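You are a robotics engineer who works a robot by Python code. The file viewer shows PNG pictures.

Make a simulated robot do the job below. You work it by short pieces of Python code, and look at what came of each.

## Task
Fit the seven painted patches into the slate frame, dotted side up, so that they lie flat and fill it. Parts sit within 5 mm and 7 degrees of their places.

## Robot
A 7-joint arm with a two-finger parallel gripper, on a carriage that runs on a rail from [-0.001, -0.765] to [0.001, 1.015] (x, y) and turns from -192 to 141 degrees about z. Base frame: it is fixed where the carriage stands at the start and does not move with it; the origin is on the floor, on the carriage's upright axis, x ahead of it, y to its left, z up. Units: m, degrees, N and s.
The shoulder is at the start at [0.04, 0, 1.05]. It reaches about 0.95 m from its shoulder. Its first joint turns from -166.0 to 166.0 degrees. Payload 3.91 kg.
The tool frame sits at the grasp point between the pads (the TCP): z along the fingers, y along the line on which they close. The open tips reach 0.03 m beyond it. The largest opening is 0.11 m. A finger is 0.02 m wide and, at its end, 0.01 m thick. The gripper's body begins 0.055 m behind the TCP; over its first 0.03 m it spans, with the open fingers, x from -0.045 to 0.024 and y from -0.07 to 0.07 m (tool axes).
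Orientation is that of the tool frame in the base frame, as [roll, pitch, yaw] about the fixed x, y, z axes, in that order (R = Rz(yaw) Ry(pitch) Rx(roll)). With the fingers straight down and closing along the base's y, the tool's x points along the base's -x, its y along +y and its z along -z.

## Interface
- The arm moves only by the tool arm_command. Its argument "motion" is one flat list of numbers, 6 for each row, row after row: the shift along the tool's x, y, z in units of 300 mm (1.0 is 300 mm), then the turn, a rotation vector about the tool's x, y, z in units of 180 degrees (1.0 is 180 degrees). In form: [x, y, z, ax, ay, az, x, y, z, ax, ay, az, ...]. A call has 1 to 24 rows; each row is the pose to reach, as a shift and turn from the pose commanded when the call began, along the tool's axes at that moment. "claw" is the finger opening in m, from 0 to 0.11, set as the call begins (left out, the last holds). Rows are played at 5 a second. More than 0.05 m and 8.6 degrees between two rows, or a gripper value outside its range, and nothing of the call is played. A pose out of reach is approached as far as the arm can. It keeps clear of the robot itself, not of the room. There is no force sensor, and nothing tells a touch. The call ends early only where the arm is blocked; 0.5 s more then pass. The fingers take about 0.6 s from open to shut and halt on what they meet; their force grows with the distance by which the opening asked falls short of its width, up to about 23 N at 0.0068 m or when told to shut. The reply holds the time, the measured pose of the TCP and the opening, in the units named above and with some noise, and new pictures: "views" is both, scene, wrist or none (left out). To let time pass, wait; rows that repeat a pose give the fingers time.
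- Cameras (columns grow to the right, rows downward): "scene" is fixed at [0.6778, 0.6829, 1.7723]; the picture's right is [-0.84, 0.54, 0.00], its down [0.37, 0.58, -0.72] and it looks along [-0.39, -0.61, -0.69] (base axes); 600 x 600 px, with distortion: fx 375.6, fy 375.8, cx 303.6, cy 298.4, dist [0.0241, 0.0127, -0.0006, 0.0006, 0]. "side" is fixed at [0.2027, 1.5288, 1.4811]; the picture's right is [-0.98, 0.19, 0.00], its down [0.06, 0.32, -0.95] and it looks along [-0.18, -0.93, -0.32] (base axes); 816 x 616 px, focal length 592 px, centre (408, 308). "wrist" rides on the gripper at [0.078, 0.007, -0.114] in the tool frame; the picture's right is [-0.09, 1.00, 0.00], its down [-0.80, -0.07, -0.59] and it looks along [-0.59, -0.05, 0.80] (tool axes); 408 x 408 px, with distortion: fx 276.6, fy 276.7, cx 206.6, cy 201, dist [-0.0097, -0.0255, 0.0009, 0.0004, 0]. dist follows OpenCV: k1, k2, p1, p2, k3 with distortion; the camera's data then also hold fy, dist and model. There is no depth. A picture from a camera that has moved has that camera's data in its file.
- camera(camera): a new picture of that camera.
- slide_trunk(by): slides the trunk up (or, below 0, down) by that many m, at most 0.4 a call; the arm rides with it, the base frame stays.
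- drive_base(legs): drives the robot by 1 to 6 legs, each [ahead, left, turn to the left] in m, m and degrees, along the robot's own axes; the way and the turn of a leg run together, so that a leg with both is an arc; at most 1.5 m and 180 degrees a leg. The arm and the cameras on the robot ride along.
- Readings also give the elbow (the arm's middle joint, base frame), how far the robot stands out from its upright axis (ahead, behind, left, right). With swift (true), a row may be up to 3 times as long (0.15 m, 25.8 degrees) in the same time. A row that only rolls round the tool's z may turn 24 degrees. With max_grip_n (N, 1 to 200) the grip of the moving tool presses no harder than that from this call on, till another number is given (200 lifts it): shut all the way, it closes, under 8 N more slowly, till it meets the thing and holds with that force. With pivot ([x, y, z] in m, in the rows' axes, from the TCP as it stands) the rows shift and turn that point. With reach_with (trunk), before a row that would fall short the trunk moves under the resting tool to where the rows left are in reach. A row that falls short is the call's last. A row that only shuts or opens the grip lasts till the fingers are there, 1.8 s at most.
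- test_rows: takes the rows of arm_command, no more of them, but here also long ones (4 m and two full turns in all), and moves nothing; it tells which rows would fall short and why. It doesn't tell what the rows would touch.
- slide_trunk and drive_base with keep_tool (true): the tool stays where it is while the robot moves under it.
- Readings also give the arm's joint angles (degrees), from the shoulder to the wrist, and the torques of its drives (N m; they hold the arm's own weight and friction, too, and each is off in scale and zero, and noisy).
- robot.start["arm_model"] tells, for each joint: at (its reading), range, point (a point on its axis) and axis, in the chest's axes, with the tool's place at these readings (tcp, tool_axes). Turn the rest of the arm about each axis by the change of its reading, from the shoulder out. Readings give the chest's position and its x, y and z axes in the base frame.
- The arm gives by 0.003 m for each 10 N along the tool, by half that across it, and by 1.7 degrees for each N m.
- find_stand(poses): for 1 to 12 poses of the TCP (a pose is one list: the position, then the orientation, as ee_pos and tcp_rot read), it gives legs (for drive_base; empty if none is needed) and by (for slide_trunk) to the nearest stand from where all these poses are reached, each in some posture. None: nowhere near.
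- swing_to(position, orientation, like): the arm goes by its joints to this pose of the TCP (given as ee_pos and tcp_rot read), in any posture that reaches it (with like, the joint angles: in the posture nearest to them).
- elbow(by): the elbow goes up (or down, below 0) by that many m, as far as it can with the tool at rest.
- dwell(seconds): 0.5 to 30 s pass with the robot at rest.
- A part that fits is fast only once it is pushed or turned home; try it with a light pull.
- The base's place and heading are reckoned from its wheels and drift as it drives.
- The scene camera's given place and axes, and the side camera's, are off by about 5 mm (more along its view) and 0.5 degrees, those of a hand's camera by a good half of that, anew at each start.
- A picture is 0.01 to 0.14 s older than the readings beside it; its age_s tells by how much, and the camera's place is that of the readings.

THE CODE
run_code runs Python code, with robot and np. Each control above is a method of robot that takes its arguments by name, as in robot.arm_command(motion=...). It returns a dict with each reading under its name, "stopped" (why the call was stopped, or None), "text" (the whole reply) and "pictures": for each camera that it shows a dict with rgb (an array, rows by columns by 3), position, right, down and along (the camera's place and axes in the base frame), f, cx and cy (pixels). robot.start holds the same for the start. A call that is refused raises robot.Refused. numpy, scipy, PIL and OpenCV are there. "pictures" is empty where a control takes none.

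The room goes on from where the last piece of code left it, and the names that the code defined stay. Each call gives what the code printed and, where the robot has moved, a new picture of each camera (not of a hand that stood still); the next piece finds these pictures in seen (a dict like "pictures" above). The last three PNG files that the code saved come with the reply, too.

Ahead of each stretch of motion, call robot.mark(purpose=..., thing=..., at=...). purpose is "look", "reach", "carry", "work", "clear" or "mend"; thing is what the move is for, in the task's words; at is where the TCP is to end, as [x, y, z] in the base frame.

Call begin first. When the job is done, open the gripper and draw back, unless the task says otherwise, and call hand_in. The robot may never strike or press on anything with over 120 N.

Request:
begin()

```text
The code runs in /workdir/runs/start0.
t: 0.0
ee_pos: [0.2436, -0.3735, 1.1669]
tcp_rot: [180.0, 0.0, 180.0]
gripper_width: 0.11
joint angles: [44.1, 4.8, -18.5, 100.1, 1.6, 75.4, -62.9]
joint torques: [-0.04, -11.38, -0.92, -8.78, 0.06, -0.02, -0.05]
elbow: [0.079, -0.0566, 1.4275]
trunk travel left (down, up): [-0.495, 0.095]
robot x, y, heading: [0.0022, 0.0005, 0.0]
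stands out: [0.296, 0.209, 1.225, 0.975]
chest position: [0.0001, 0.0005, 1.05]
chest axes: [[1.0, 0.0, 0.0], [0.0, 1.0, 0.0], [0.0, 0.0, 1.0]]
at 0 s; pictures: scene, wrist, side
```

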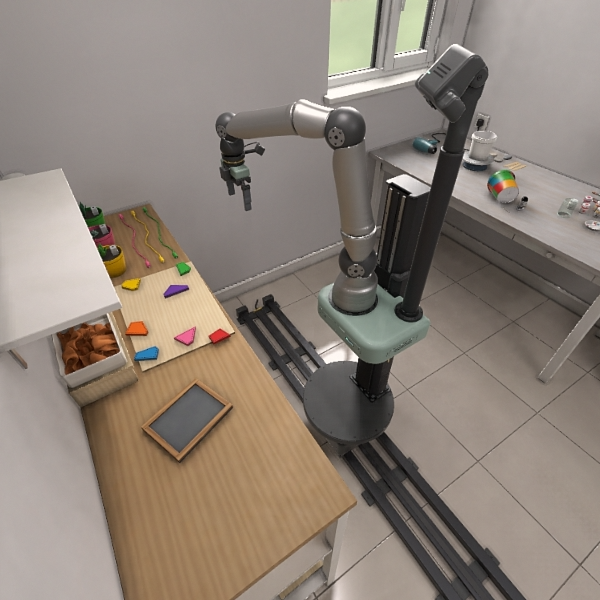

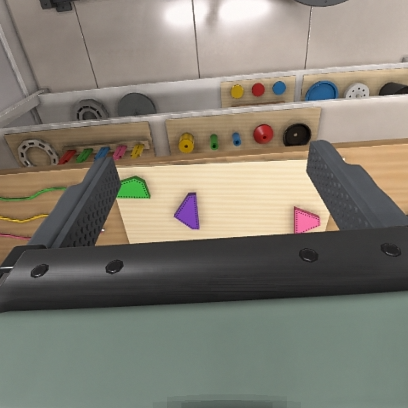

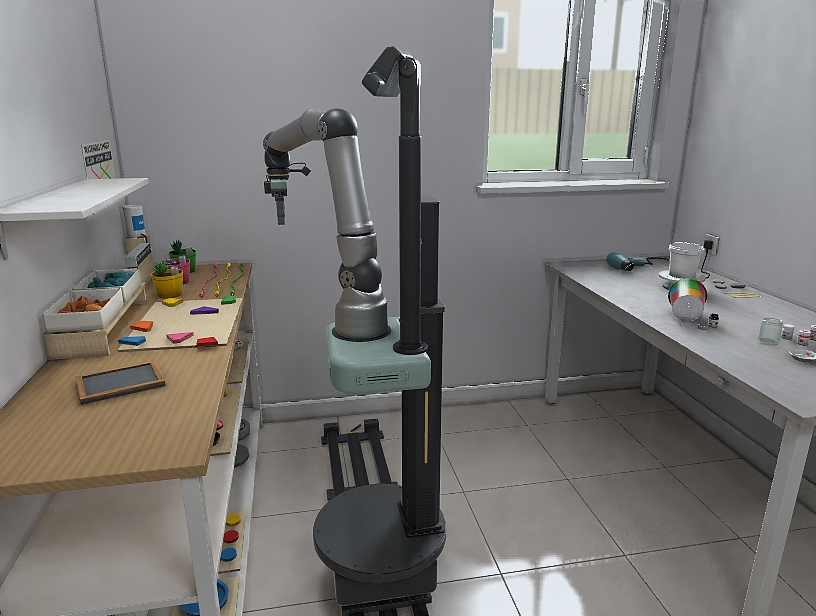

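```python
import numpy as np, cv2, json
from PIL import Image
S=robot.start
print({k:(v if k not in('pictures',) else None) for k,v in S.items() if k!='text'})
for k,p in S['pictures'].items():
    print(k,{a:b for a,b in p.items() if a!='rgb'})
def up(img,box,s,name):
    x0,y0,x1,y1=box
    c=img[y0:y1,x0:x1]
    c=cv2.resize(c,None,fx=s,fy=s,interpolation=cv2.INTER_CUBIC)
    Image.fromarray(c).save(name)
up(S['pictures']['scene']['rgb'],(100,250,250,470),5,'a.png')
up(S['pictures']['side']['rgb'],(60,280,260,420),6,'b.png')
up(S['pictures']['wrist']['rgb'],(90,140,350,260),4,'c.png')
```

```text
{'stopped': None, 't': 0.0, 'ee_pos': [0.2436, -0.3735, 1.1669], 'tcp_rot': [180.0, 0.0, 180.0], 'gripper_width': 0.11, 'joint angles': [44.1, 4.8, -18.5, 100.1, 1.6, 75.4, -62.9], 'joint torques': [-0.04, -11.38, -0.92, -8.78, 0.06, -0.02, -0.05], 'elbow': [0.079, -0.0566, 1.4275], 'trunk travel left (down, up)': [-0.495, 0.095], 'robot x, y, heading': [0.0022, 0.0005, 0.0], 'stands out': [0.296, 0.209, 1.225, 0.975], 'chest position': [0.0001, 0.0005, 1.05], 'chest axes': [[1.0, 0.0, 0.0], [0.0, 1.0, 0.0], [0.0, 0.0, 1.0]], 'pictures': None, 'arm_model': {'at': [44.08, 4.76, -18.48, 100.09, 1.56, 75.4, -62.9], 'range': [[-164.0, 164.0], [-84.0, 118.0], [-147.0, 147.0], [2.0, 147.0], [-164.0, 164.0], [-115.0, 115.0], [-172.0, 172.0]], 'point': [[0.04, 0.0, -0.16], [0.04, 0.0, 0.0], [0.0468, -0.0066, 0.1136], [0.08, -0.0554, 0.3757], [0.136, -0.1627, 0.3832], [0.2439, -0.3735, 0.3215], [0.2439, -0.3735, 0.2515]], 'axis': [[0.0, 0.0, -1.0], [0.6957, 0.7183, 0.0], [0.0596, -0.0577, 0.9966], [0.8868, 0.4615, -0.0263], [0.4408, -0.8615, -0.252], [0.8902, 0.4556, 0.0], [0.0, -0.0001, -1.0]], 'slides': [False, False, False, False, False, False, False], 'tcp': [0.2439, -0.3736, 0.1165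], 'tool_axes': [[-1.0, 0.0, 0.0], [0.0, 1.0, -0.0001], [0.0, -0.0001, -1.0]]}}
scene {'position': array([0.6778, 0.6829, 1.7723]), 'right': array([-0.8415,  0.5402,  0.    ]), 'down': array([ 0.373 ,  0.5809, -0.7235]), 'along': array([-0.3909, -0.6088, -0.6903]), 'f': 375.6, 'cx': 303.6, 'cy': 298.4, 'fy': 375.8, 'dist': array([ 0.0241,  0.0127, -0.0006,  0.0006,  0.    ]), 'model': 'radial', 'age_s': 0.062}
wrist {'position': array([ 0.1647, -0.3667,  1.2798]), 'right': array([8.780e-02, 9.961e-01, 9.000e-04]), 'down': array([ 0.801 , -0.0712,  0.5944]), 'along': array([ 0.5922, -0.0515, -0.8042]), 'f': 276.6, 'cx': 206.6, 'cy': 201.0, 'fy': 276.7, 'dist': array([-0.0097, -0.0255,  0.0009,  0.0004,  0.    ]), 'model': 'radial', 'age_s': 0.029}
side {'position': array([0.2027, 1.5288, 1.4811]), 'right': array([-0.9823,  0.1871,  0.    ]), 'down': array([ 0.0603,  0.3164, -0.9467]), 'along': array([-0.1772, -0.93  , -0.3221]), 'f': 591.7, 'cx': 408.0, 'cy': 308.0, 'age_s': 0.064}
at 0 s; pictures: a.png, b.png, c.png
```

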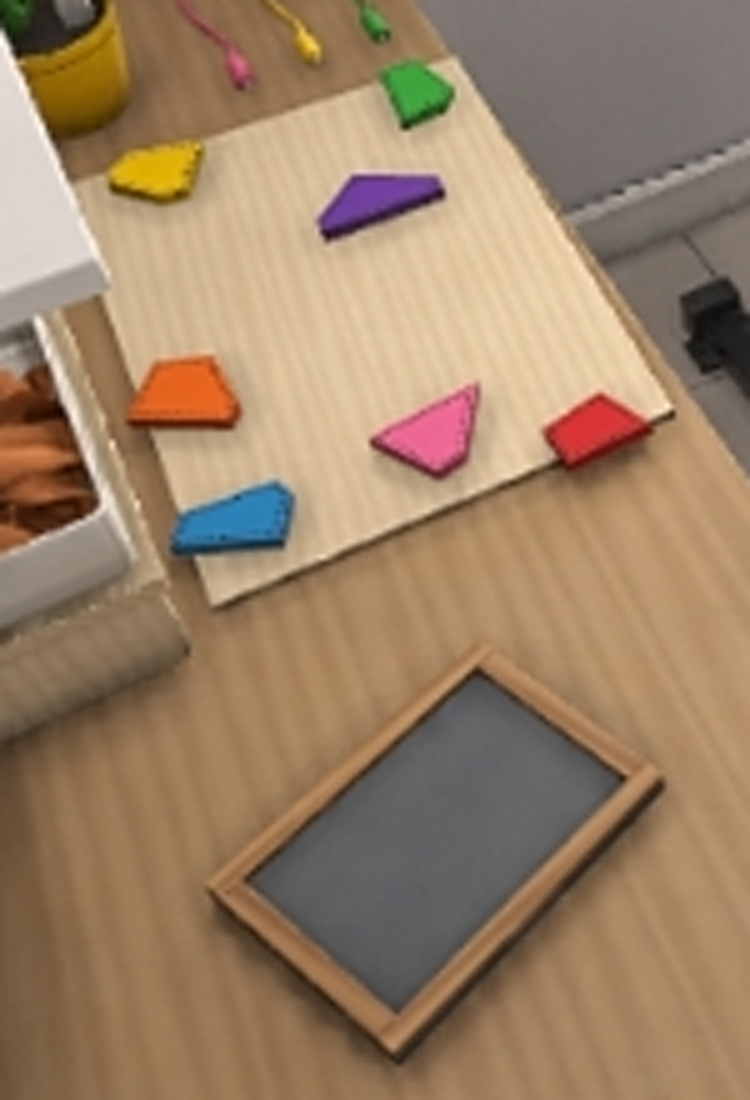

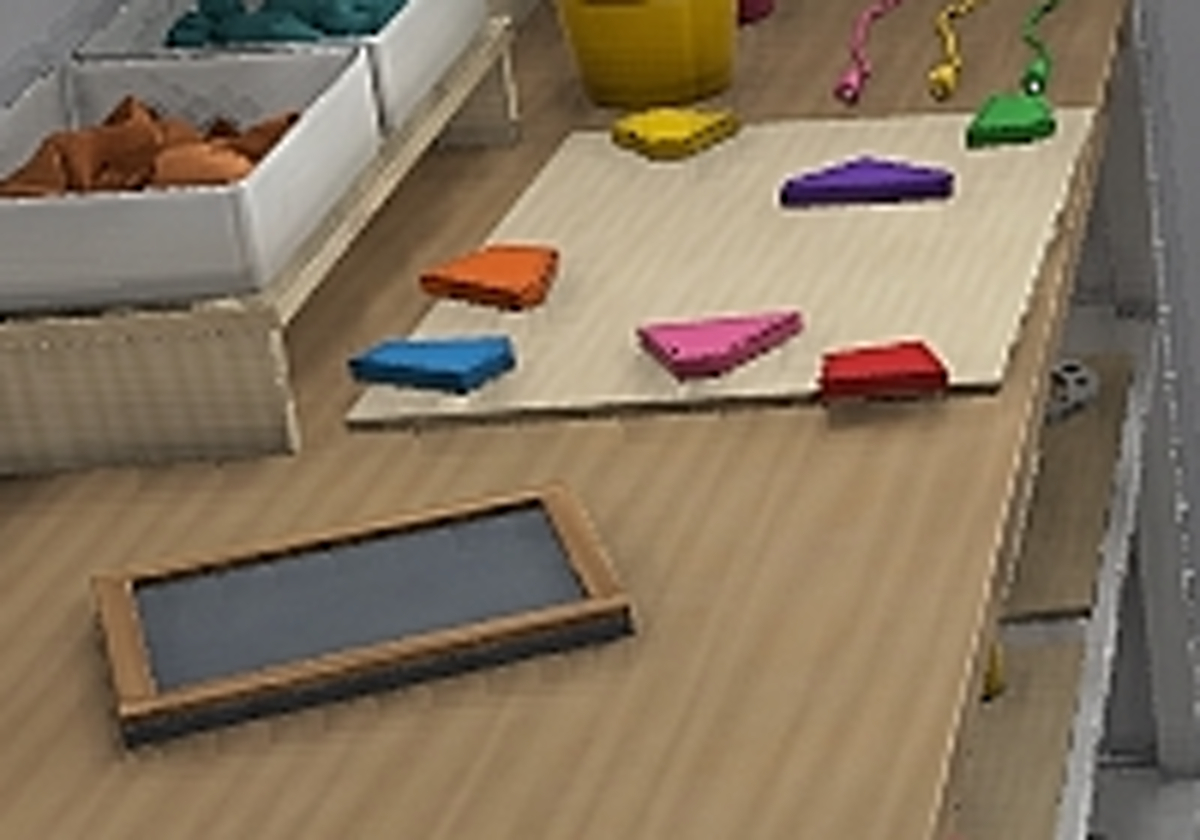

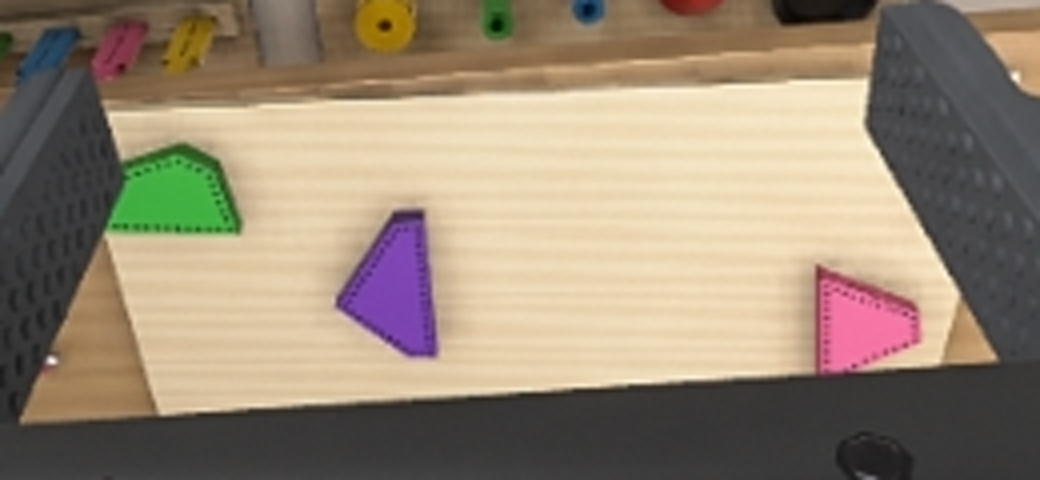

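```python
from scipy.spatial.transform import Rotation as Rot
from scipy.optimize import least_squares
def cam_R(c): return np.array([c['right'],c['down'],c['along']],float).T
def cam_K(c): return np.array([[c['f'],0,c['cx']],[0,c.get('fy',c['f']),c['cy']],[0,0,1.]])
def cam_D(c): return np.array(c.get('dist',np.zeros(5)),float)
def ortho(R):
    u,s,v=np.linalg.svd(R); return u@v
def proj(c,P):
    P=np.atleast_2d(np.array(P,float)); R=ortho(cam_R(c))
    q=(P-c['position'])@R
    uv,_=cv2.projectPoints(q.reshape(-1,1,3),np.zeros(3),np.zeros(3),cam_K(c),cam_D(c))
    return uv.reshape(-1,2)
def rays(c,uv):
    uv=np.atleast_2d(np.array(uv,float))
    n=cv2.undistortPoints(uv.reshape(-1,1,2),cam_K(c),cam_D(c)).reshape(-1,2)
    d=np.c_[n,np.ones(len(n))]@ortho(cam_R(c)).T
    return d/np.linalg.norm(d,axis=1)[:,None]
def onplane(c,uv,z):
    d=rays(c,uv); t=(z-c['position'][2])/d[:,2]
    return c['position']+d*t[:,None]
def tri(obs):
    A=np.zeros((3,3));b=np.zeros(3)
    for c,uv in obs:
        d=rays(c,uv)[0];M=np.eye(3)-np.outer(d,d);A+=M;b+=M@c['position']
    p=np.linalg.solve(A,b)
    return p,[np.round(proj(c,p)[0]-uv,2) for c,uv in obs]
def avg(name,n=8):
    ims=[];
    for i in range(n):
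        r=robot.camera(camera=name); p=r['pictures'][name]; ims.append(p['rgb'].astype(float))
    c=dict(p); c['rgb']=np.clip(np.mean(ims,0)+.5,0,255).astype(np.uint8); c['f32']=np.mean(ims,0).astype(np.float32)
    c['std']=np.std(ims,0).mean()
    return c
sc0=avg('scene',12); sd0=avg('side',12); w0=avg('wrist',12)
print(sc0['std'],sd0['std'],w0['std'])
r=robot.camera(camera='wrist'); print(r.keys()); print(r['text'])
def px(u,v,box,s): return np.array([box[0]+(u+.5)/s-.5,box[1]+(v+.5)/s-.5])
A=lambda u,v:px(u,v,(100,250),5); B=lambda u,v:px(u,v,(60,280),6); C=lambda u,v:px(u,v,(90,140),4)
for nm,a,b in [('fr1',(484,646),(560,482)),('fr2',(663,775),(630,600)),('fr3',(398,1050),(120,718)),('fr4',(208,888),(92,578)),('board1',(215,605),(347,420)),('board2',(675,412),(1000,383)),('board3',(458,57),(1095,110)),('pinktip',(479,382),(802,314))]:
    print(nm,*tri([(sc0,A(*a)),(sd0,B(*b))]))
print(tri([(sc0,A(479,382)),(sd0,B(802,314)),(w0,C(820,273))]))
print(tri([(sc0,A(353,175)),(sd0,B(868,158)),(w0,C(338,305))]))
up(sc0['rgb'],(110,255,240,370),9,'a.png')
up(sd0['rgb'],(110,285,245,355),9,'b.png')
```

```text
0.7154104808188482 0.7156706923672197 4.858411310537941
dict_keys(['stopped', 'text', 'taken', 'pictures'])
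taken
fr1 [ 0.59902488 -0.01975408  0.84281986] [array([-0.02,  0.03]), array([ 0.03, -0.02])]
fr2 [0.54590149 0.11319028 0.84256083] [array([ 0.2, -0.3]), array([-0.35,  0.2 ])]
fr3 [0.71966785 0.17952755 0.83991093] [array([ 0.02, -0.03]), array([-0.03,  0.01])]
fr4 [0.77372342 0.04168506 0.83941018] [array([ 0.34, -0.42]), array([-0.52,  0.21])]
board1 [ 0.72197176 -0.14587506  0.82969791] [array([ 0.18, -0.22]), array([-0.28,  0.14])]
board2 [ 0.42365533 -0.13697505  0.82932974] [array([ 0.1 , -0.15]), array([-0.16,  0.12])]
board3 [ 0.40940609 -0.57861214  0.8290009 ] [array([-0.13,  0.2 ]), array([ 0.21, -0.17])]
pinktip [ 0.52561512 -0.22106721  0.84099875] [array([-0.,  0.]), array([ 0., -0.])]
(array([ 0.52443994, -0.22017018,  0.84043132]), [array([0.47, 0.14]), array([0.39, 0.25]), array([-0.4 ,  1.34])])
(array([ 0.52551855, -0.46730674,  0.8402751 ]), [array([1.02, 0.17]), array([-0.02,  0.48]), array([-0.83,  2.01])])
at 0 s; pictures: a.png, b.png
```

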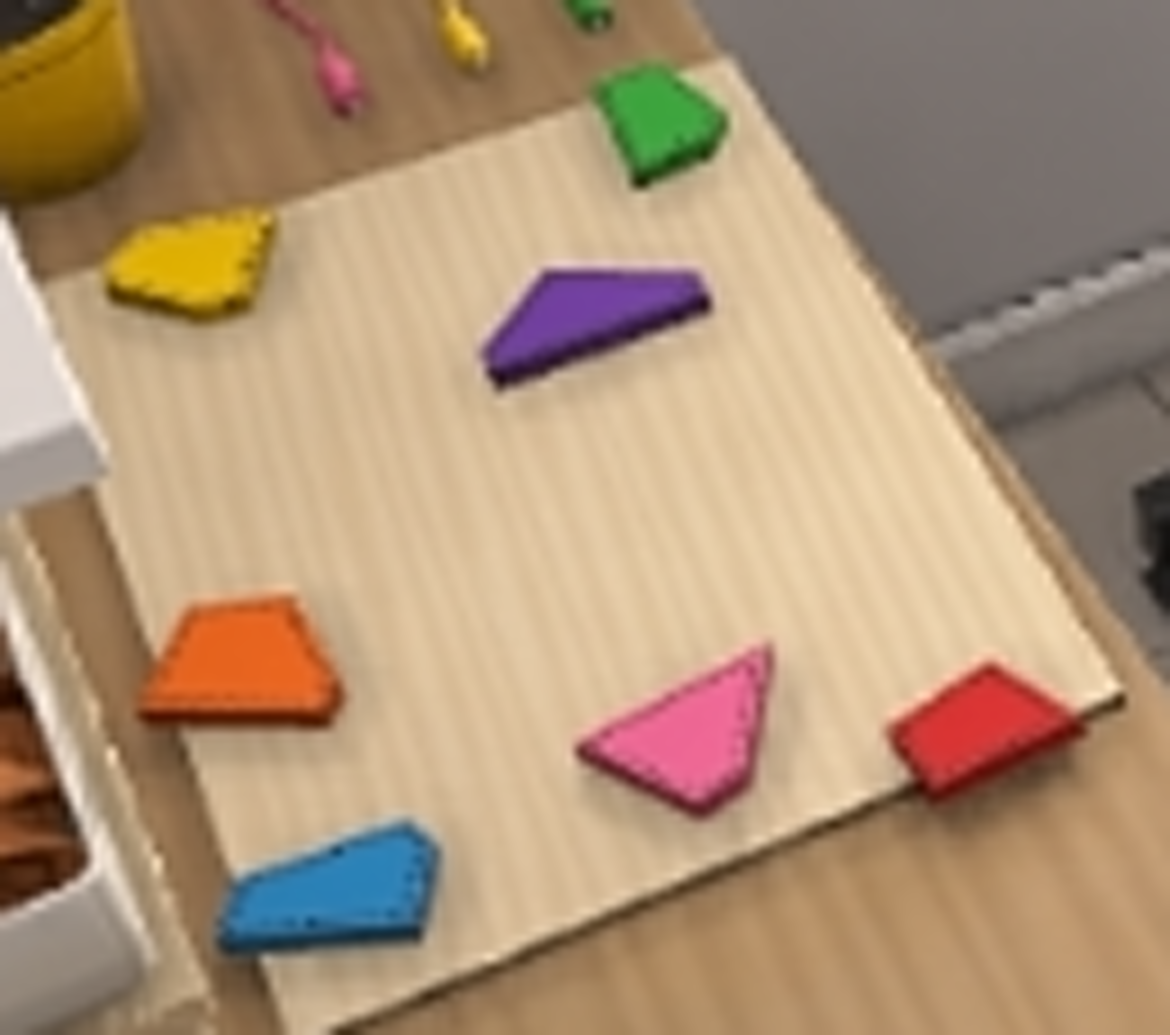

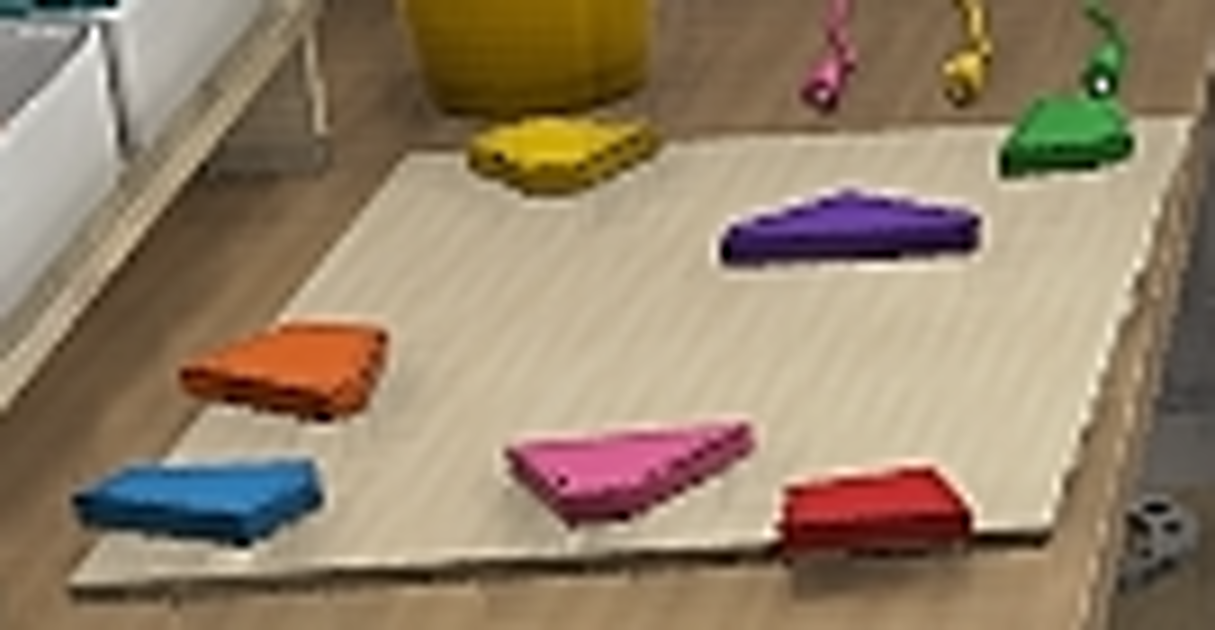

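```python
def rect(c,x0,x1,y0,y1,z,res=0.0005,interp=cv2.INTER_CUBIC,key='rgb'):
    # picture: right = +y, down = +x  (as seen by a viewer above; proper handed)
    xs=np.arange(x0,x1,res); ys=np.arange(y0,y1,res)
    X,Y=np.meshgrid(xs,ys,indexing='ij')
    P=np.stack([X,Y,np.full_like(X,z)],-1).reshape(-1,3)
    R=ortho(cam_R(c)); q=(P-c['position'])@R
    x=q[:,0]/q[:,2]; y=q[:,1]/q[:,2]; k1,k2,p1,p2,k3=cam_D(c); r2=x*x+y*y
    bad=(q[:,2]<=0)|(r2>1.6)
    rad=1+k1*r2+k2*r2*r2+k3*r2**3
    xd=x*rad+2*p1*x*y+p2*(r2+2*x*x); yd=y*rad+p1*(r2+2*y*y)+2*p2*x*y
    u=(xd*c['f']+c['cx']); v=(yd*c.get('fy',c['f'])+c['cy']); u[bad]=-10
    return cv2.remap(c[key],u.reshape(X.shape).astype(np.float32),v.reshape(X.shape).astype(np.float32),interp)
def grid(im,x0,y0,res,step=0.05):
    im=im.copy();H,W=im.shape[:2]
    for x in np.arange(np.ceil(x0/step)*step,x0+H*res,step):
        r=int(round((x-x0)/res)); cv2.line(im,(0,r),(12,r),(0,0,0),1); cv2.putText(im,'%.2f'%x,(14,r+4),0,.4,(0,0,0),1)
    for y in np.arange(np.ceil(y0/step)*step,y0+W*res,step):
        r=int(round((y-y0)/res)); cv2.line(im,(r,0),(r,12),(0,0,0),1); cv2.putText(im,'%.2f'%y,(r-16,24),0,.4,(0,0,0),1)
    return im
def save(im,n): Image.fromarray(im).save(n)
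save(grid(rect(sc0,0.38,0.85,-0.66,0.22,0.841,0.0006),0.38,-0.66,0.0006),'a.png')
save(grid(rect(w0,0.38,0.65,-0.66,-0.1,0.841,0.0005),0.38,-0.66,0.0005),'b.png')
up(sc0['rgb'],(0,150,260,480),4,'c.png')
```

```text
at 0 s; pictures: a.png, b.png, c.png
```

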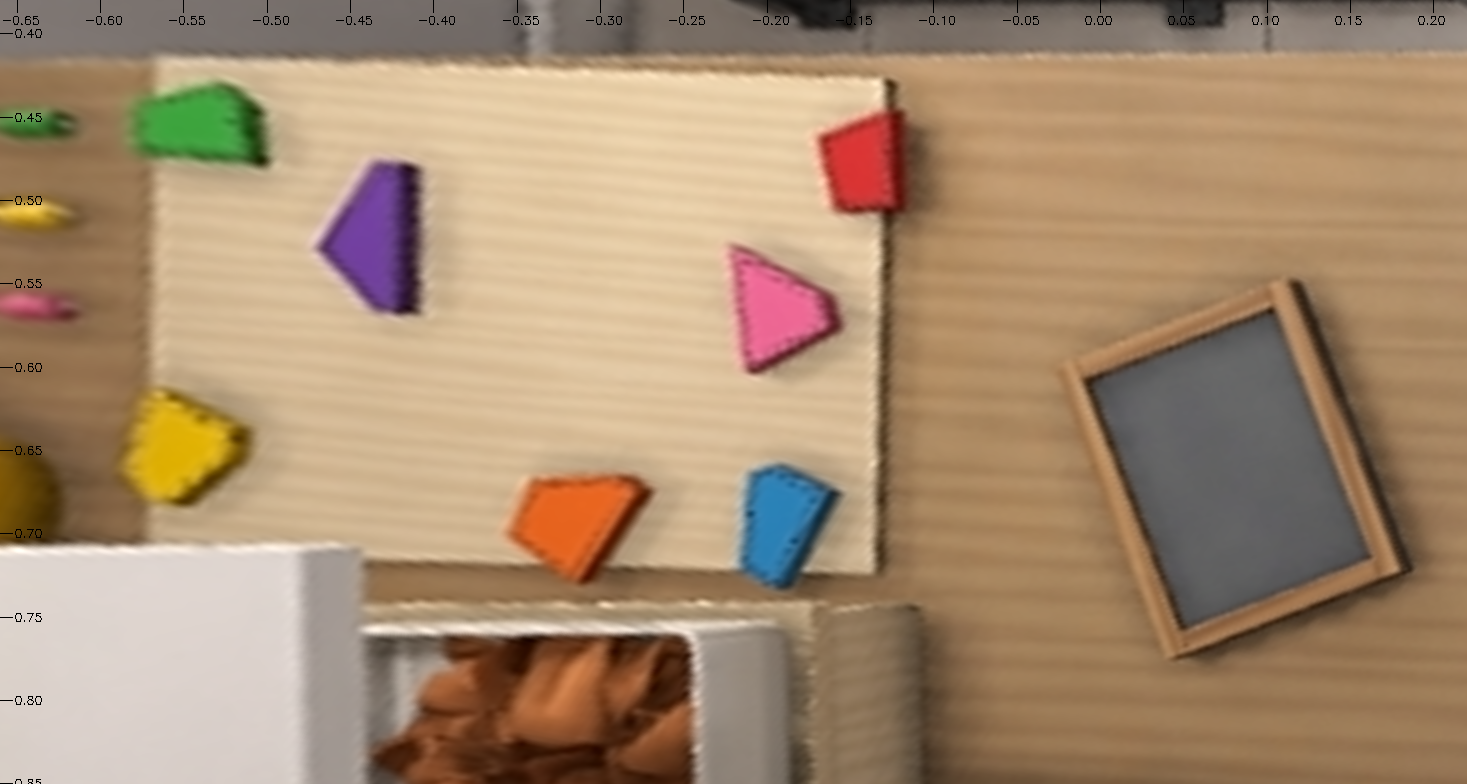

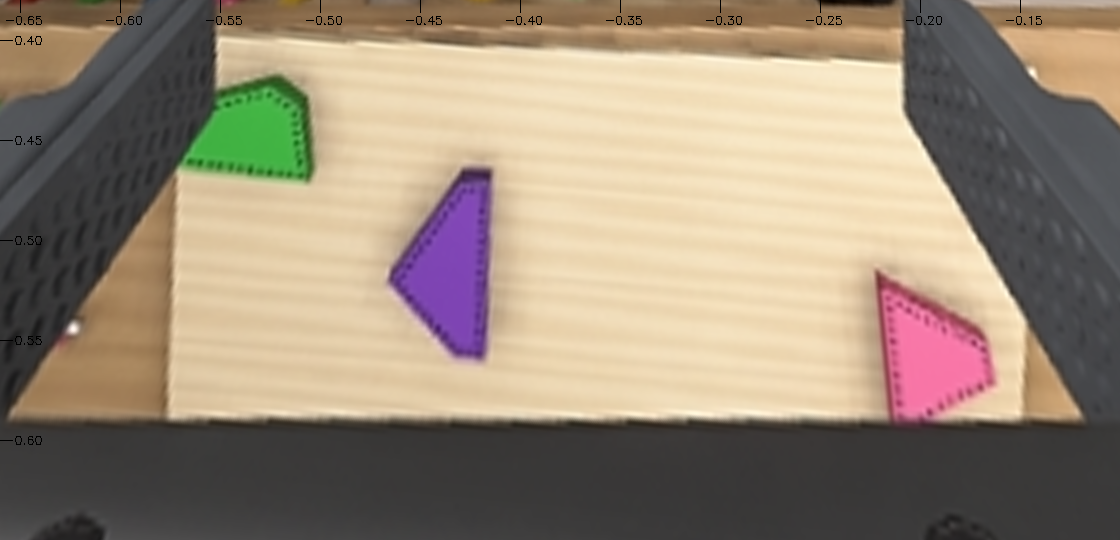

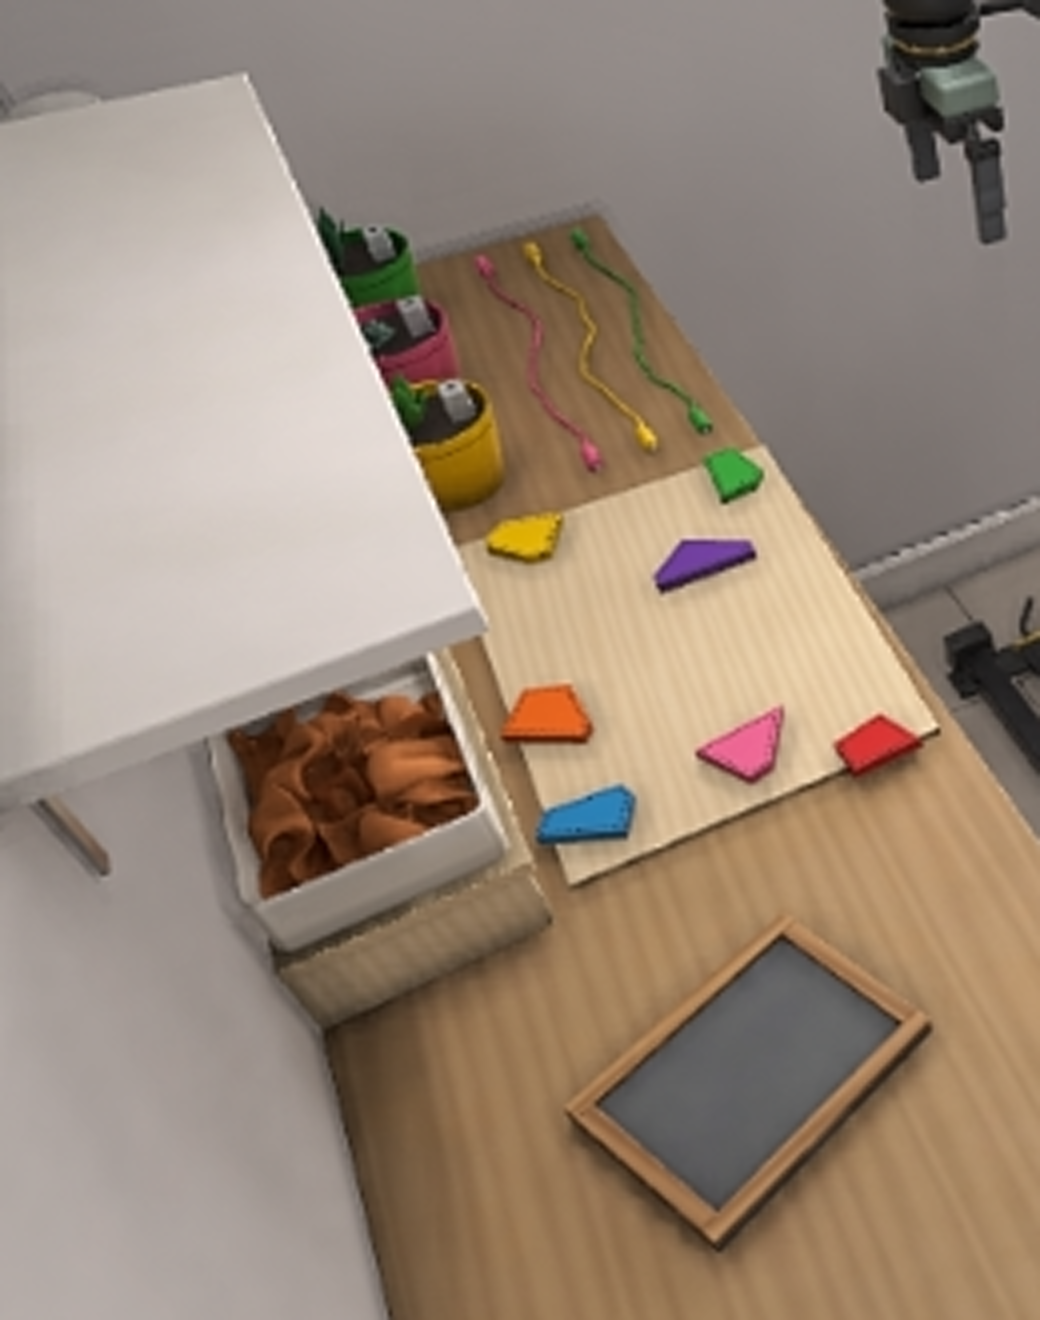

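```python
def RP(u,v): return [0.38+v*0.0006,-0.66+u*0.0006]
init={
'green':[(132,100),(222,82),(250,108),(253,165),(135,152)],
'purple':[(378,160),(405,162),(403,312),(378,312),(316,245)],
'yellow':[(155,388),(240,425),(240,452),(175,503),(145,500),(120,465)],
'orange':[(528,478),(620,476),(640,490),(572,580),(508,535)],
'blue':[(748,470),(775,463),(828,490),(780,588),(738,565)],
'pink':[(728,243),(822,290),(830,325),(745,372)],
'red':[(818,137),(888,112),(888,210),(832,212)]}
def ccw(V):
    V=np.array(V,float); a=np.sum(V[:,0]*np.roll(V[:,1],-1)-V[:,1]*np.roll(V[:,0],-1))
    return V if a>0 else V[::-1].copy()
def area(V): return 0.5*np.sum(V[:,0]*np.roll(V[:,1],-1)-V[:,1]*np.roll(V[:,0],-1))
def centroid(V):
    W=np.roll(V,-1,0); cr=V[:,0]*W[:,1]-V[:,1]*W[:,0]
    return ((V+W)*cr[:,None]).sum(0)/(3*cr.sum())
P0={k:ccw([RP(*p) for p in v]) for k,v in init.items()}
from scipy.ndimage import gaussian_filter
def cover(poly,U,Vv,ss):
    poly=ccw(poly); d=np.full(U.shape,1e9)
    for i in range(len(poly)):
        a=poly[i];b=poly[(i+1)%len(poly)];e=b-a;L=np.hypot(*e)+1e-9
        d=np.minimum(d,(e[0]*(Vv-a[1])-e[1]*(U-a[0]))/L)
    return np.clip(d*ss+.5,0,1)
def inset(V,d):
    n=len(V);out=[]
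    d=np.broadcast_to(d,(n,))
    E=np.roll(V,-1,0)-V; N=np.c_[-E[:,1],E[:,0]]; N/=np.linalg.norm(N,axis=1)[:,None]
    c=(N*V).sum(1)+d
    for i in range(n):
        out.append(np.linalg.solve([N[i-1],N[i]],[c[i-1],c[i]]))
    return np.array(out)
def z3(V,z): return np.c_[V,np.full(len(V),z)]
def render_res(c,V,zt,zb,box,sig=0.6,ss=3,ret=False):
    x0,y0,x1,y1=box
    us=(np.arange(x0*ss,x1*ss)+.5)/ss-.5; vs=(np.arange(y0*ss,y1*ss)+.5)/ss-.5
    U,Vv=np.meshgrid(us,vs)
    T=proj(c,z3(V,zt)); Bm=proj(c,z3(V,zb))
    top=cover(T,U,Vv,ss)
    from scipy.spatial import ConvexHull
    al=np.r_[T,Bm]; sil=cover(al[ConvexHull(al).vertices],U,Vv,ss)
    side=np.clip(sil-top,0,1)
    def dn(a):
        a=gaussian_filter(a,sig*ss,mode='nearest'); return a.reshape(a.shape[0]//ss,ss,a.shape[1]//ss,ss).mean((1,3)).ravel()
    def dn2(a):
        a=gaussian_filter(a,2.2*sig*ss,mode='nearest'); return a.reshape(a.shape[0]//ss,ss,a.shape[1]//ss,ss).mean((1,3)).ravel()
    bg=1-sil; sh=gaussian_filter(sil,3*ss)*bg
    un=(U-U.mean())/10; vn=(Vv-Vv.mean())/10
    Ls=[dn(top),dn(side),dn(bg),dn(bg*un),dn(bg*vn),dn(sh),dn2(top)-dn(top),dn2(sil)-dn(sil)]
    M=np.array(Ls).T
    I=c['f32'][y0:y1,x0:x1].reshape(-1,3)
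    co=np.linalg.solve(M.T@M+1e-3*np.eye(M.shape[1]),M.T@I)
    if ret: return (M@co).reshape(y1-y0,x1-x0,3)
    return (M@co-I).ravel()
def boxof(c,V,zt,zb,m=3):
    a=np.r_[proj(c,z3(V,zt)),proj(c,z3(V,zb))]
    return (int(a[:,0].min())-m,int(a[:,1].min())-m,int(a[:,0].max())+m+2,int(a[:,1].max())+m+2)
P1={}
for k,V in P0.items():
    b1=boxof(sc0,V,.841,.83); b2=boxof(sd0,V,.841,.83)
    def f(p):
        W=p[:-2].reshape(-1,2)/1000
        return np.r_[render_res(sc0,W,.841,.83,b1),0.7*render_res(sd0,W+p[-2:]/1000,.841,.83,b2),(p[:-2]-V.ravel()*1000)*2]
    s=least_squares(f,np.r_[V.ravel()*1000,0,0],diff_step=None,loss='soft_l1',f_scale=12,x_scale=1,max_nfev=30,jac='2-point')
    P1[k]=s.x[:-2].reshape(-1,2)/1000
    W=P1[k];E=np.roll(W,-1,0)-W;ang=np.degrees(np.arctan2(E[:,1],E[:,0]))
    print(k,np.round(s.x[-2:],1),'area',round(area(W)*1e6),'L',np.round(np.linalg.norm(E,axis=1)*1000,1),'int angle at start',np.round(180-(ang-np.roll(ang,1))%360,0))
print(sum(area(v) for v in P1.values()))
im=rect(sc0,0.40,0.76,-0.62,-0.08,0.841,0.0004)
for k,V in P1.items():
    cv2.polylines(im,[np.round(np.c_[(V[:,1]+.62)/.0004,(V[:,0]-.4)/.0004]*16).astype(np.int32)],True,(255,255,255),1,cv2.LINE_AA,4)
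save(im,'a.png')
Cc=lambda u,v:px(u,v,(0,150),4)
print('shelf near',tri([(sc0,Cc(485,607)),(sd0,np.array([84,211.]))]))
print('shelf far',tri([(sc0,Cc(245,75)),(sd0,np.array([148,179.]))]))
print('riser top',tri([(sc0,Cc(532,865)),(sd0,B(280,318))]))
print('riser bot',tri([(sc0,Cc(552,918)),(sd0,B(297,455))]))
print('bin',tri([(sc0,Cc(480,808)),(sd0,B(245,185))]))
print('table corner',tri([(sc0,np.array([356,502.])),(sd0,np.array([207,466.]))]))
```

```text
green [-0.7 -0.9] area 2572 L [69.5 35.7 19.2 51.4 29.9] int angle at start [ 96.  77. 138. 127. 103.]
purple [-0.3 -1.3] area 2805 L [51.8 13.4 89.7 14.8 61.4] int angle at start [103. 134.  89.  88. 126.]
yellow [-1.7 -2.9] area 2623 L [20.7 13.9 45.8 18.7 51.  48.3] int angle at start [120. 153. 118. 132. 109.  87.]
orange [-0.4 -3.3] area 3023 L [48.9 67.7 16.6 50.2 36.2] int angle at start [104.  88.  91. 142. 116.]
blue [-1.4 -3.6] area 2410 L [24.3 66.2 35.5 15.8 59.4] int angle at start [114.  89.  90. 137. 110.]
pink [-0.1 -3.6] area 2480 L [57.3 20.9 60.3 75.9] int angle at start [ 68. 103. 133.  56.]
red [-0.8 -0.8] area 2602 L [42.3 64.1 54.2 46.3] int angle at start [105.  87.  72.  96.]
0.01851511004796842
shelf near (array([0.69006158, 0.03040779, 1.24930006]), [array([ 0.89, -1.06]), array([-1.08,  0.54])])
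shelf far (array([ 0.69846054, -0.68909574,  1.24326924]), [array([ 0.15, -0.22]), array([-0.19,  0.15])])
riser top (array([ 0.73754199, -0.12536022,  0.88979091]), [array([ 0.41, -0.48]), array([-0.59,  0.28])])
riser bot (array([ 0.74285961, -0.13303723,  0.81860405]), [array([ 0.33, -0.39]), array([-0.5 ,  0.24])])
bin (array([ 0.74901202, -0.1400132 ,  0.94943976]), [array([ 0.91, -1.04]), array([-1.27,  0.58])])
table corner (array([0.403902  , 0.48559218, 0.81954403]), [array([ 0.68, -1.37]), array([-1.56,  0.99])])
at 0 s; pictures: a.png
```

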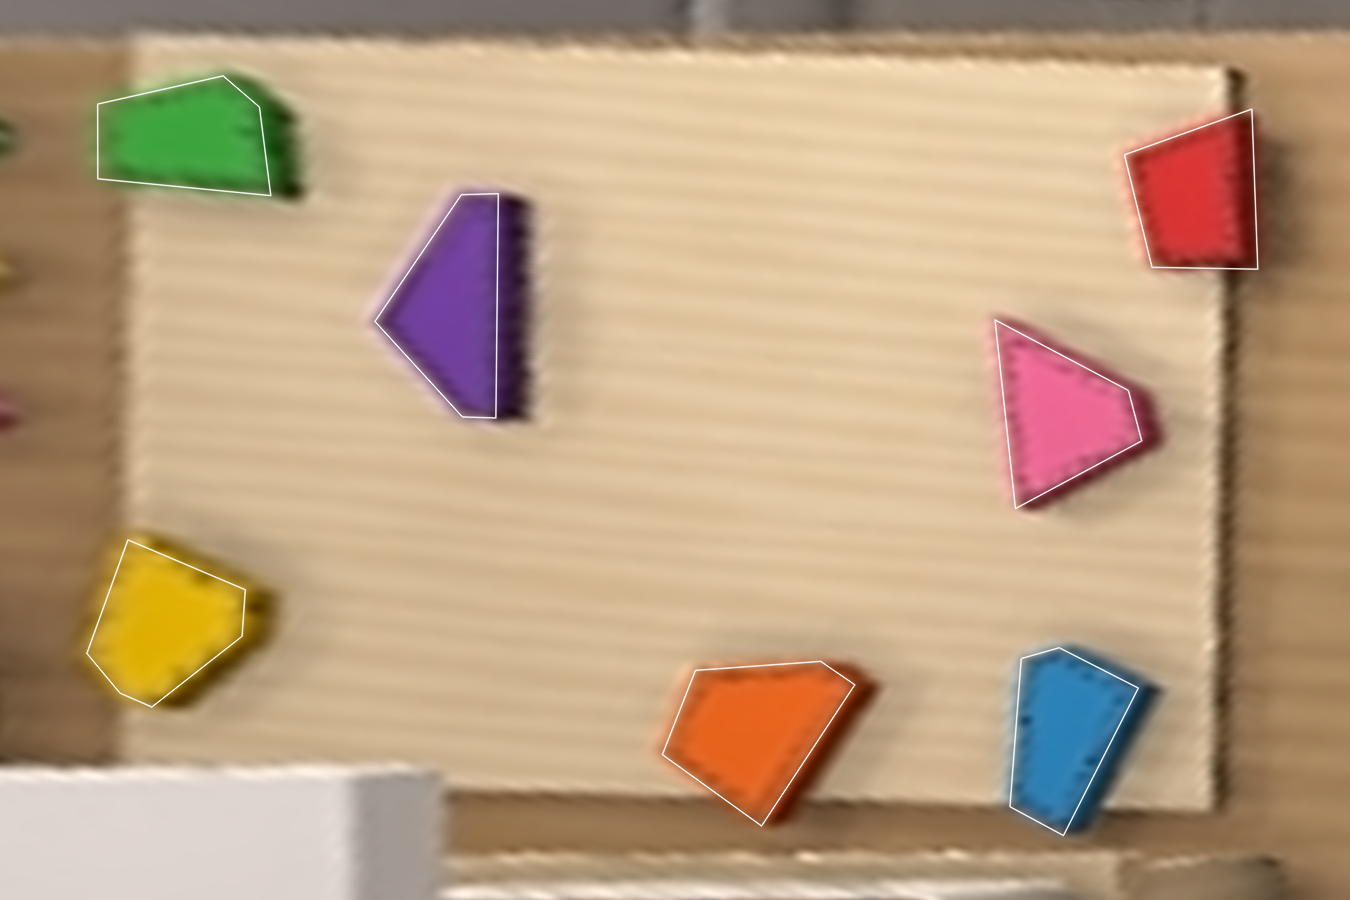

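```python
def RP2(u,v): return [0.40+v*0.0004,-0.62+u*0.0004]
P1['red']=ccw([RP2(*p) for p in [(1125,155),(1228,112),(1232,268),(1152,267)]])
def desc(W):
    E=np.roll(W,-1,0)-W;ang=np.degrees(np.arctan2(E[:,1],E[:,0]))
    return 'area %d L %s ang %s'%(area(W)*1e6,np.round(np.linalg.norm(E,axis=1)*1000,1),np.round(180-(ang-np.roll(ang,1))%360,1))
print(desc(P1['red']))
import itertools,time,heapq
def R2(a): return np.array([[np.cos(a),-np.sin(a)],[np.sin(a),np.cos(a)]])
def inter(A_,B_):
    a,_=cv2.intersectConvexConvex(A_.astype(np.float32),B_.astype(np.float32)); return max(a,0)
def solve(PP,Wd=160,Ht=119,beam=300,flip=()):
    base={}
    for k,V in PP.items():
        V=(V-centroid(V))*1000; base[k]=[(inset(V,-0.7),False)]
        if k in flip: base[k].append((inset(ccw(V*[1,-1]),-0.7),True))
    fr=np.array([[0,0],[Wd,0],[Wd,Ht],[0,Ht]],float)
    def samples(V):
        out=[]
        for i in range(len(V)):
            a=V[i];b=V[(i+1)%len(V)];L=np.linalg.norm(b-a);n=max(2,int(L/6))
            for t in (np.arange(n)+.5)/n: out.append([*(a+(b-a)*t),L/n])
        return np.array(out)
    def sd(V,Q):
        E=np.roll(V,-1,0)-V;N=np.c_[E[:,1],-E[:,0]];N/=np.linalg.norm(N,axis=1)[:,None]
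        return (Q@N.T-(N*V).sum(1)).max(1)
    states=[(0,[])]
    for depth in range(7):
        new={}
        for sc,pl in states:
            used={p[0] for p in pl}
            edges=[(fr[i],fr[(i+1)%4]) for i in range(4)]
            anchors=[]
            for i in range(4): anchors.append((fr[i],fr[(i+1)%4]-fr[i]))
            if depth==0: anchors=anchors[:2]
            else: anchors=[]
            ends=[]
            for _,V,_f in pl:
                for i in range(len(V)):
                    a=V[(i+1)%len(V)];b=V[i]; m=(a+b)/2
                    if -sd(fr,m[None])[0]<4: continue
                    if any(sd(W,m[None])[0]<4 for _,W,_f in pl if W is not V): continue
                    anchors.append((a,b-a)); ends.append((b,b-a))
            for k in base:
                if k in used: continue
                for V,fl in base[k]:
                  for i in range(len(V)):
                    e=V[(i+1)%len(V)]-V[i]
                    for lst,j in ((anchors,i),(ends,(i+1)%len(V))):
                      for a,d in lst:
                        th=np.arctan2(d[1],d[0])-np.arctan2(e[1],e[0])
                        W=(V-V[j])@R2(th).T+a
                        if sd(fr,W).max()>7: continue
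                        ov=area(W)-inter(W,fr)+sum(inter(W,Q) for _,Q,_f in pl)
                        if ov>260: continue
                        s=samples(W); dd=np.abs(sd(fr,s[:,:2]))
                        for _,Q,_f in pl: dd=np.minimum(dd,np.abs(sd(Q,s[:,:2])))
                        gain=(s[:,2]*np.exp(-(dd/3.5)**2)).sum()-ov*0.1
                        npl=pl+[(k,W,fl)]
                        key=tuple(sorted((q[0],*np.round(q[1].mean(0)/12).astype(int),int(np.round(np.arctan2(*(q[1][0]-q[1].mean(0)))/0.4))) for q in npl))
                        if key not in new or new[key][0]<sc+gain: new[key]=(sc+gain,npl)
        states=sorted(new.values(),key=lambda t:-t[0])[:beam]
        print(depth,len(new),[round(s[0]) for s in states[:4]])
        if not states: break
        last=states
    return last
t=time.time(); st=solve(P1,beam=120); print(time.time()-t)
COL={'green':(50,170,60),'purple':(120,60,170),'yellow':(230,190,10),'orange':(240,110,30),'blue':(40,130,200),'pink':(240,110,160),'red':(220,40,40)}
im=np.full((2*400,3*520,3),255,np.uint8)
for n,(sc_,pl) in enumerate(st[:6]):
    o=np.array([20+(n%3)*520,380+(n//3)*400])
    for k,W,fl in pl:
        q=np.round(o+W*[3,-3]).astype(np.int32); cv2.fillPoly(im,[q],COL[k]); cv2.polylines(im,[q],True,(0,0,0),1)
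    cv2.rectangle(im,tuple(o),(o[0]+480,o[1]-357),(0,0,0),1); cv2.putText(im,str(round(sc_)),tuple(o+[0,15]),0,.5,(0,0,0))
save(im,'a.png')
```

```text
area 2013 L [32.  62.4 44.6 46.1] ang [104.3  87.8  68.8  99.1]
0 30 [1747, 1747, 1711, 1695]
1 1956 [3486, 3463, 3452, 3445]
2 6626 [4921, 4920, 3628, 3595]
3 2646 [6217, 5073, 5073, 5045]
4 1156 [6369, 6342, 6317, 6313]
5 489 [6494, 6470, 6448, 6446]
6 96 [6571, 6566, 6562, 6555]
36.38402509689331
at 0 s; pictures: a.png
```

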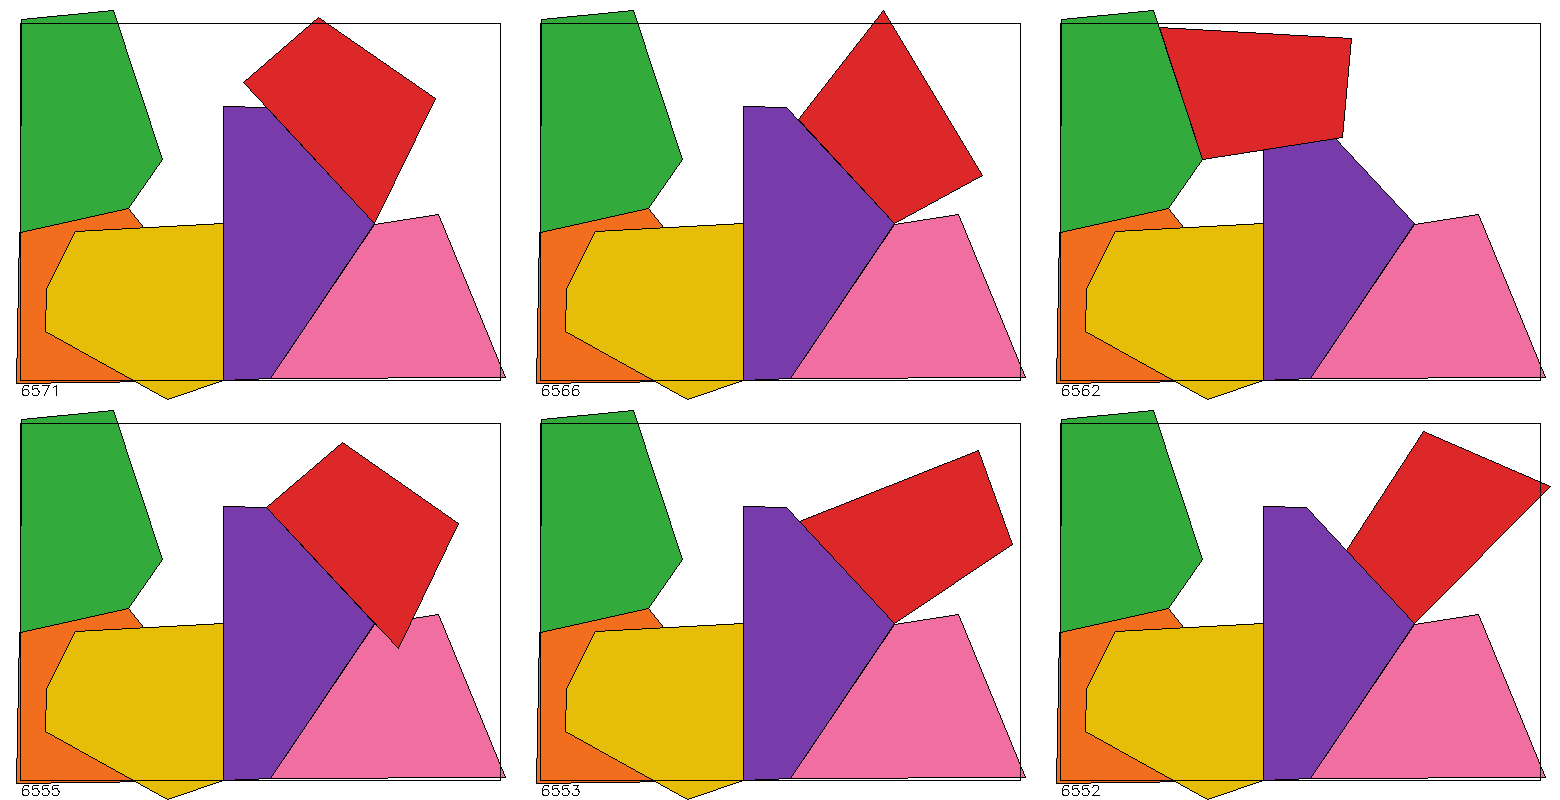

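```python
def inter(A_,B_):
    out=A_.tolist(); Bl=B_.tolist(); n=len(Bl)
    for i in range(n):
        ax,ay=Bl[i];bx,by=Bl[(i+1)%n];ex=bx-ax;ey=by-ay
        inp=out;out=[]
        if not inp: return 0.
        p=inp[-1];dp=ex*(p[1]-ay)-ey*(p[0]-ax)
        for q in inp:
            dq=ex*(q[1]-ay)-ey*(q[0]-ax)
            if (dp>=0)!=(dq>=0):
                t=dp/(dp-dq);out.append([p[0]+t*(q[0]-p[0]),p[1]+t*(q[1]-p[1])])
            if dq>=0: out.append(q)
            p=q;dp=dq
    s=0
    for i in range(len(out)): s+=out[i-1][0]*out[i][1]-out[i-1][1]*out[i][0]
    return abs(s)/2
def show(st):
    im=np.full((2*400,3*520,3),255,np.uint8)
    for n,(sc_,pl) in enumerate(st[:6]):
        o=np.array([20+(n%3)*520,380+(n//3)*400])
        for k,W,fl in pl:
            q=np.round(o+W*[3,-3]).astype(np.int32); cv2.fillPoly(im,[q],COL[k]); cv2.polylines(im,[q],True,(0,0,0),1)
            if fl: cv2.putText(im,'F',tuple(q.mean(0).astype(int)),0,1,(0,0,0))
        cv2.rectangle(im,tuple(o),(o[0]+480,o[1]-357),(0,0,0),1); cv2.putText(im,str(round(sc_)),tuple(o+[0,15]),0,.5,(0,0,0))
    save(im,'a.png')
t=time.time(); st=solve(P1,beam=150); print(time.time()-t); show(st)
```

```text
0 30 [117, 117, 111, 111]
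1 1962 [245, 241, 241, 234]
2 9179 [405, 385, 357, 352]
3 7222 [530, 527, 510, 505]
4 3108 [671, 668, 659, 639]
5 1236 [804, 797, 794, 792]
6 39 [942, 940, 939, 933]
62.753849506378174
at 0 s; pictures: a.png
```

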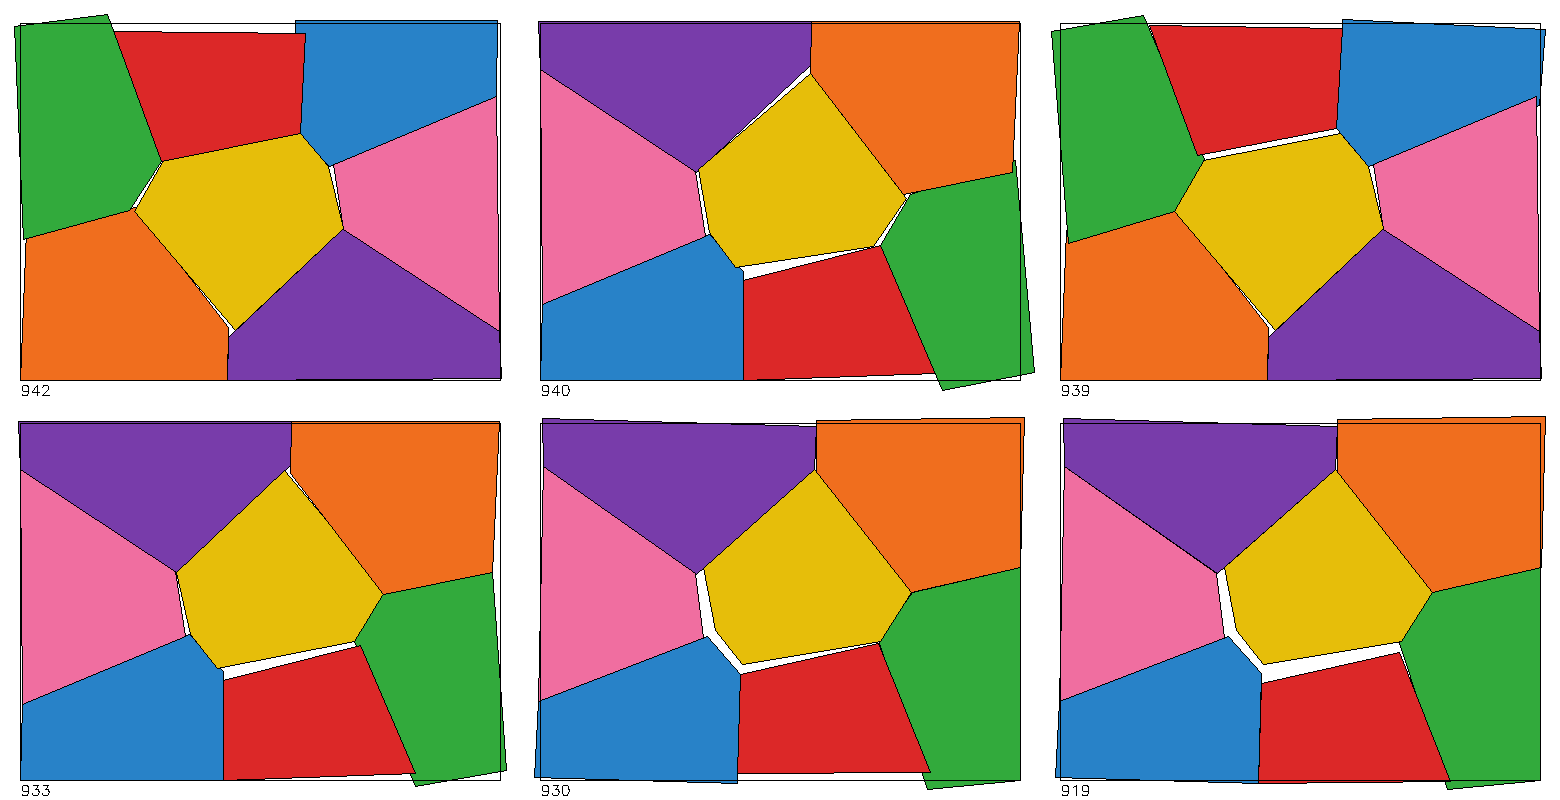

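```python
SOL=st[0][1]
up(sc0['rgb'],(205,105,285,220),9,'a.png')
up(sd0['rgb'],(245,120,325,235),9,'b.png')
up(sd0['rgb'],(30,230,220,370),7,'c.png')
```

```text
at 0 s; pictures: a.png, b.png, c.png
```

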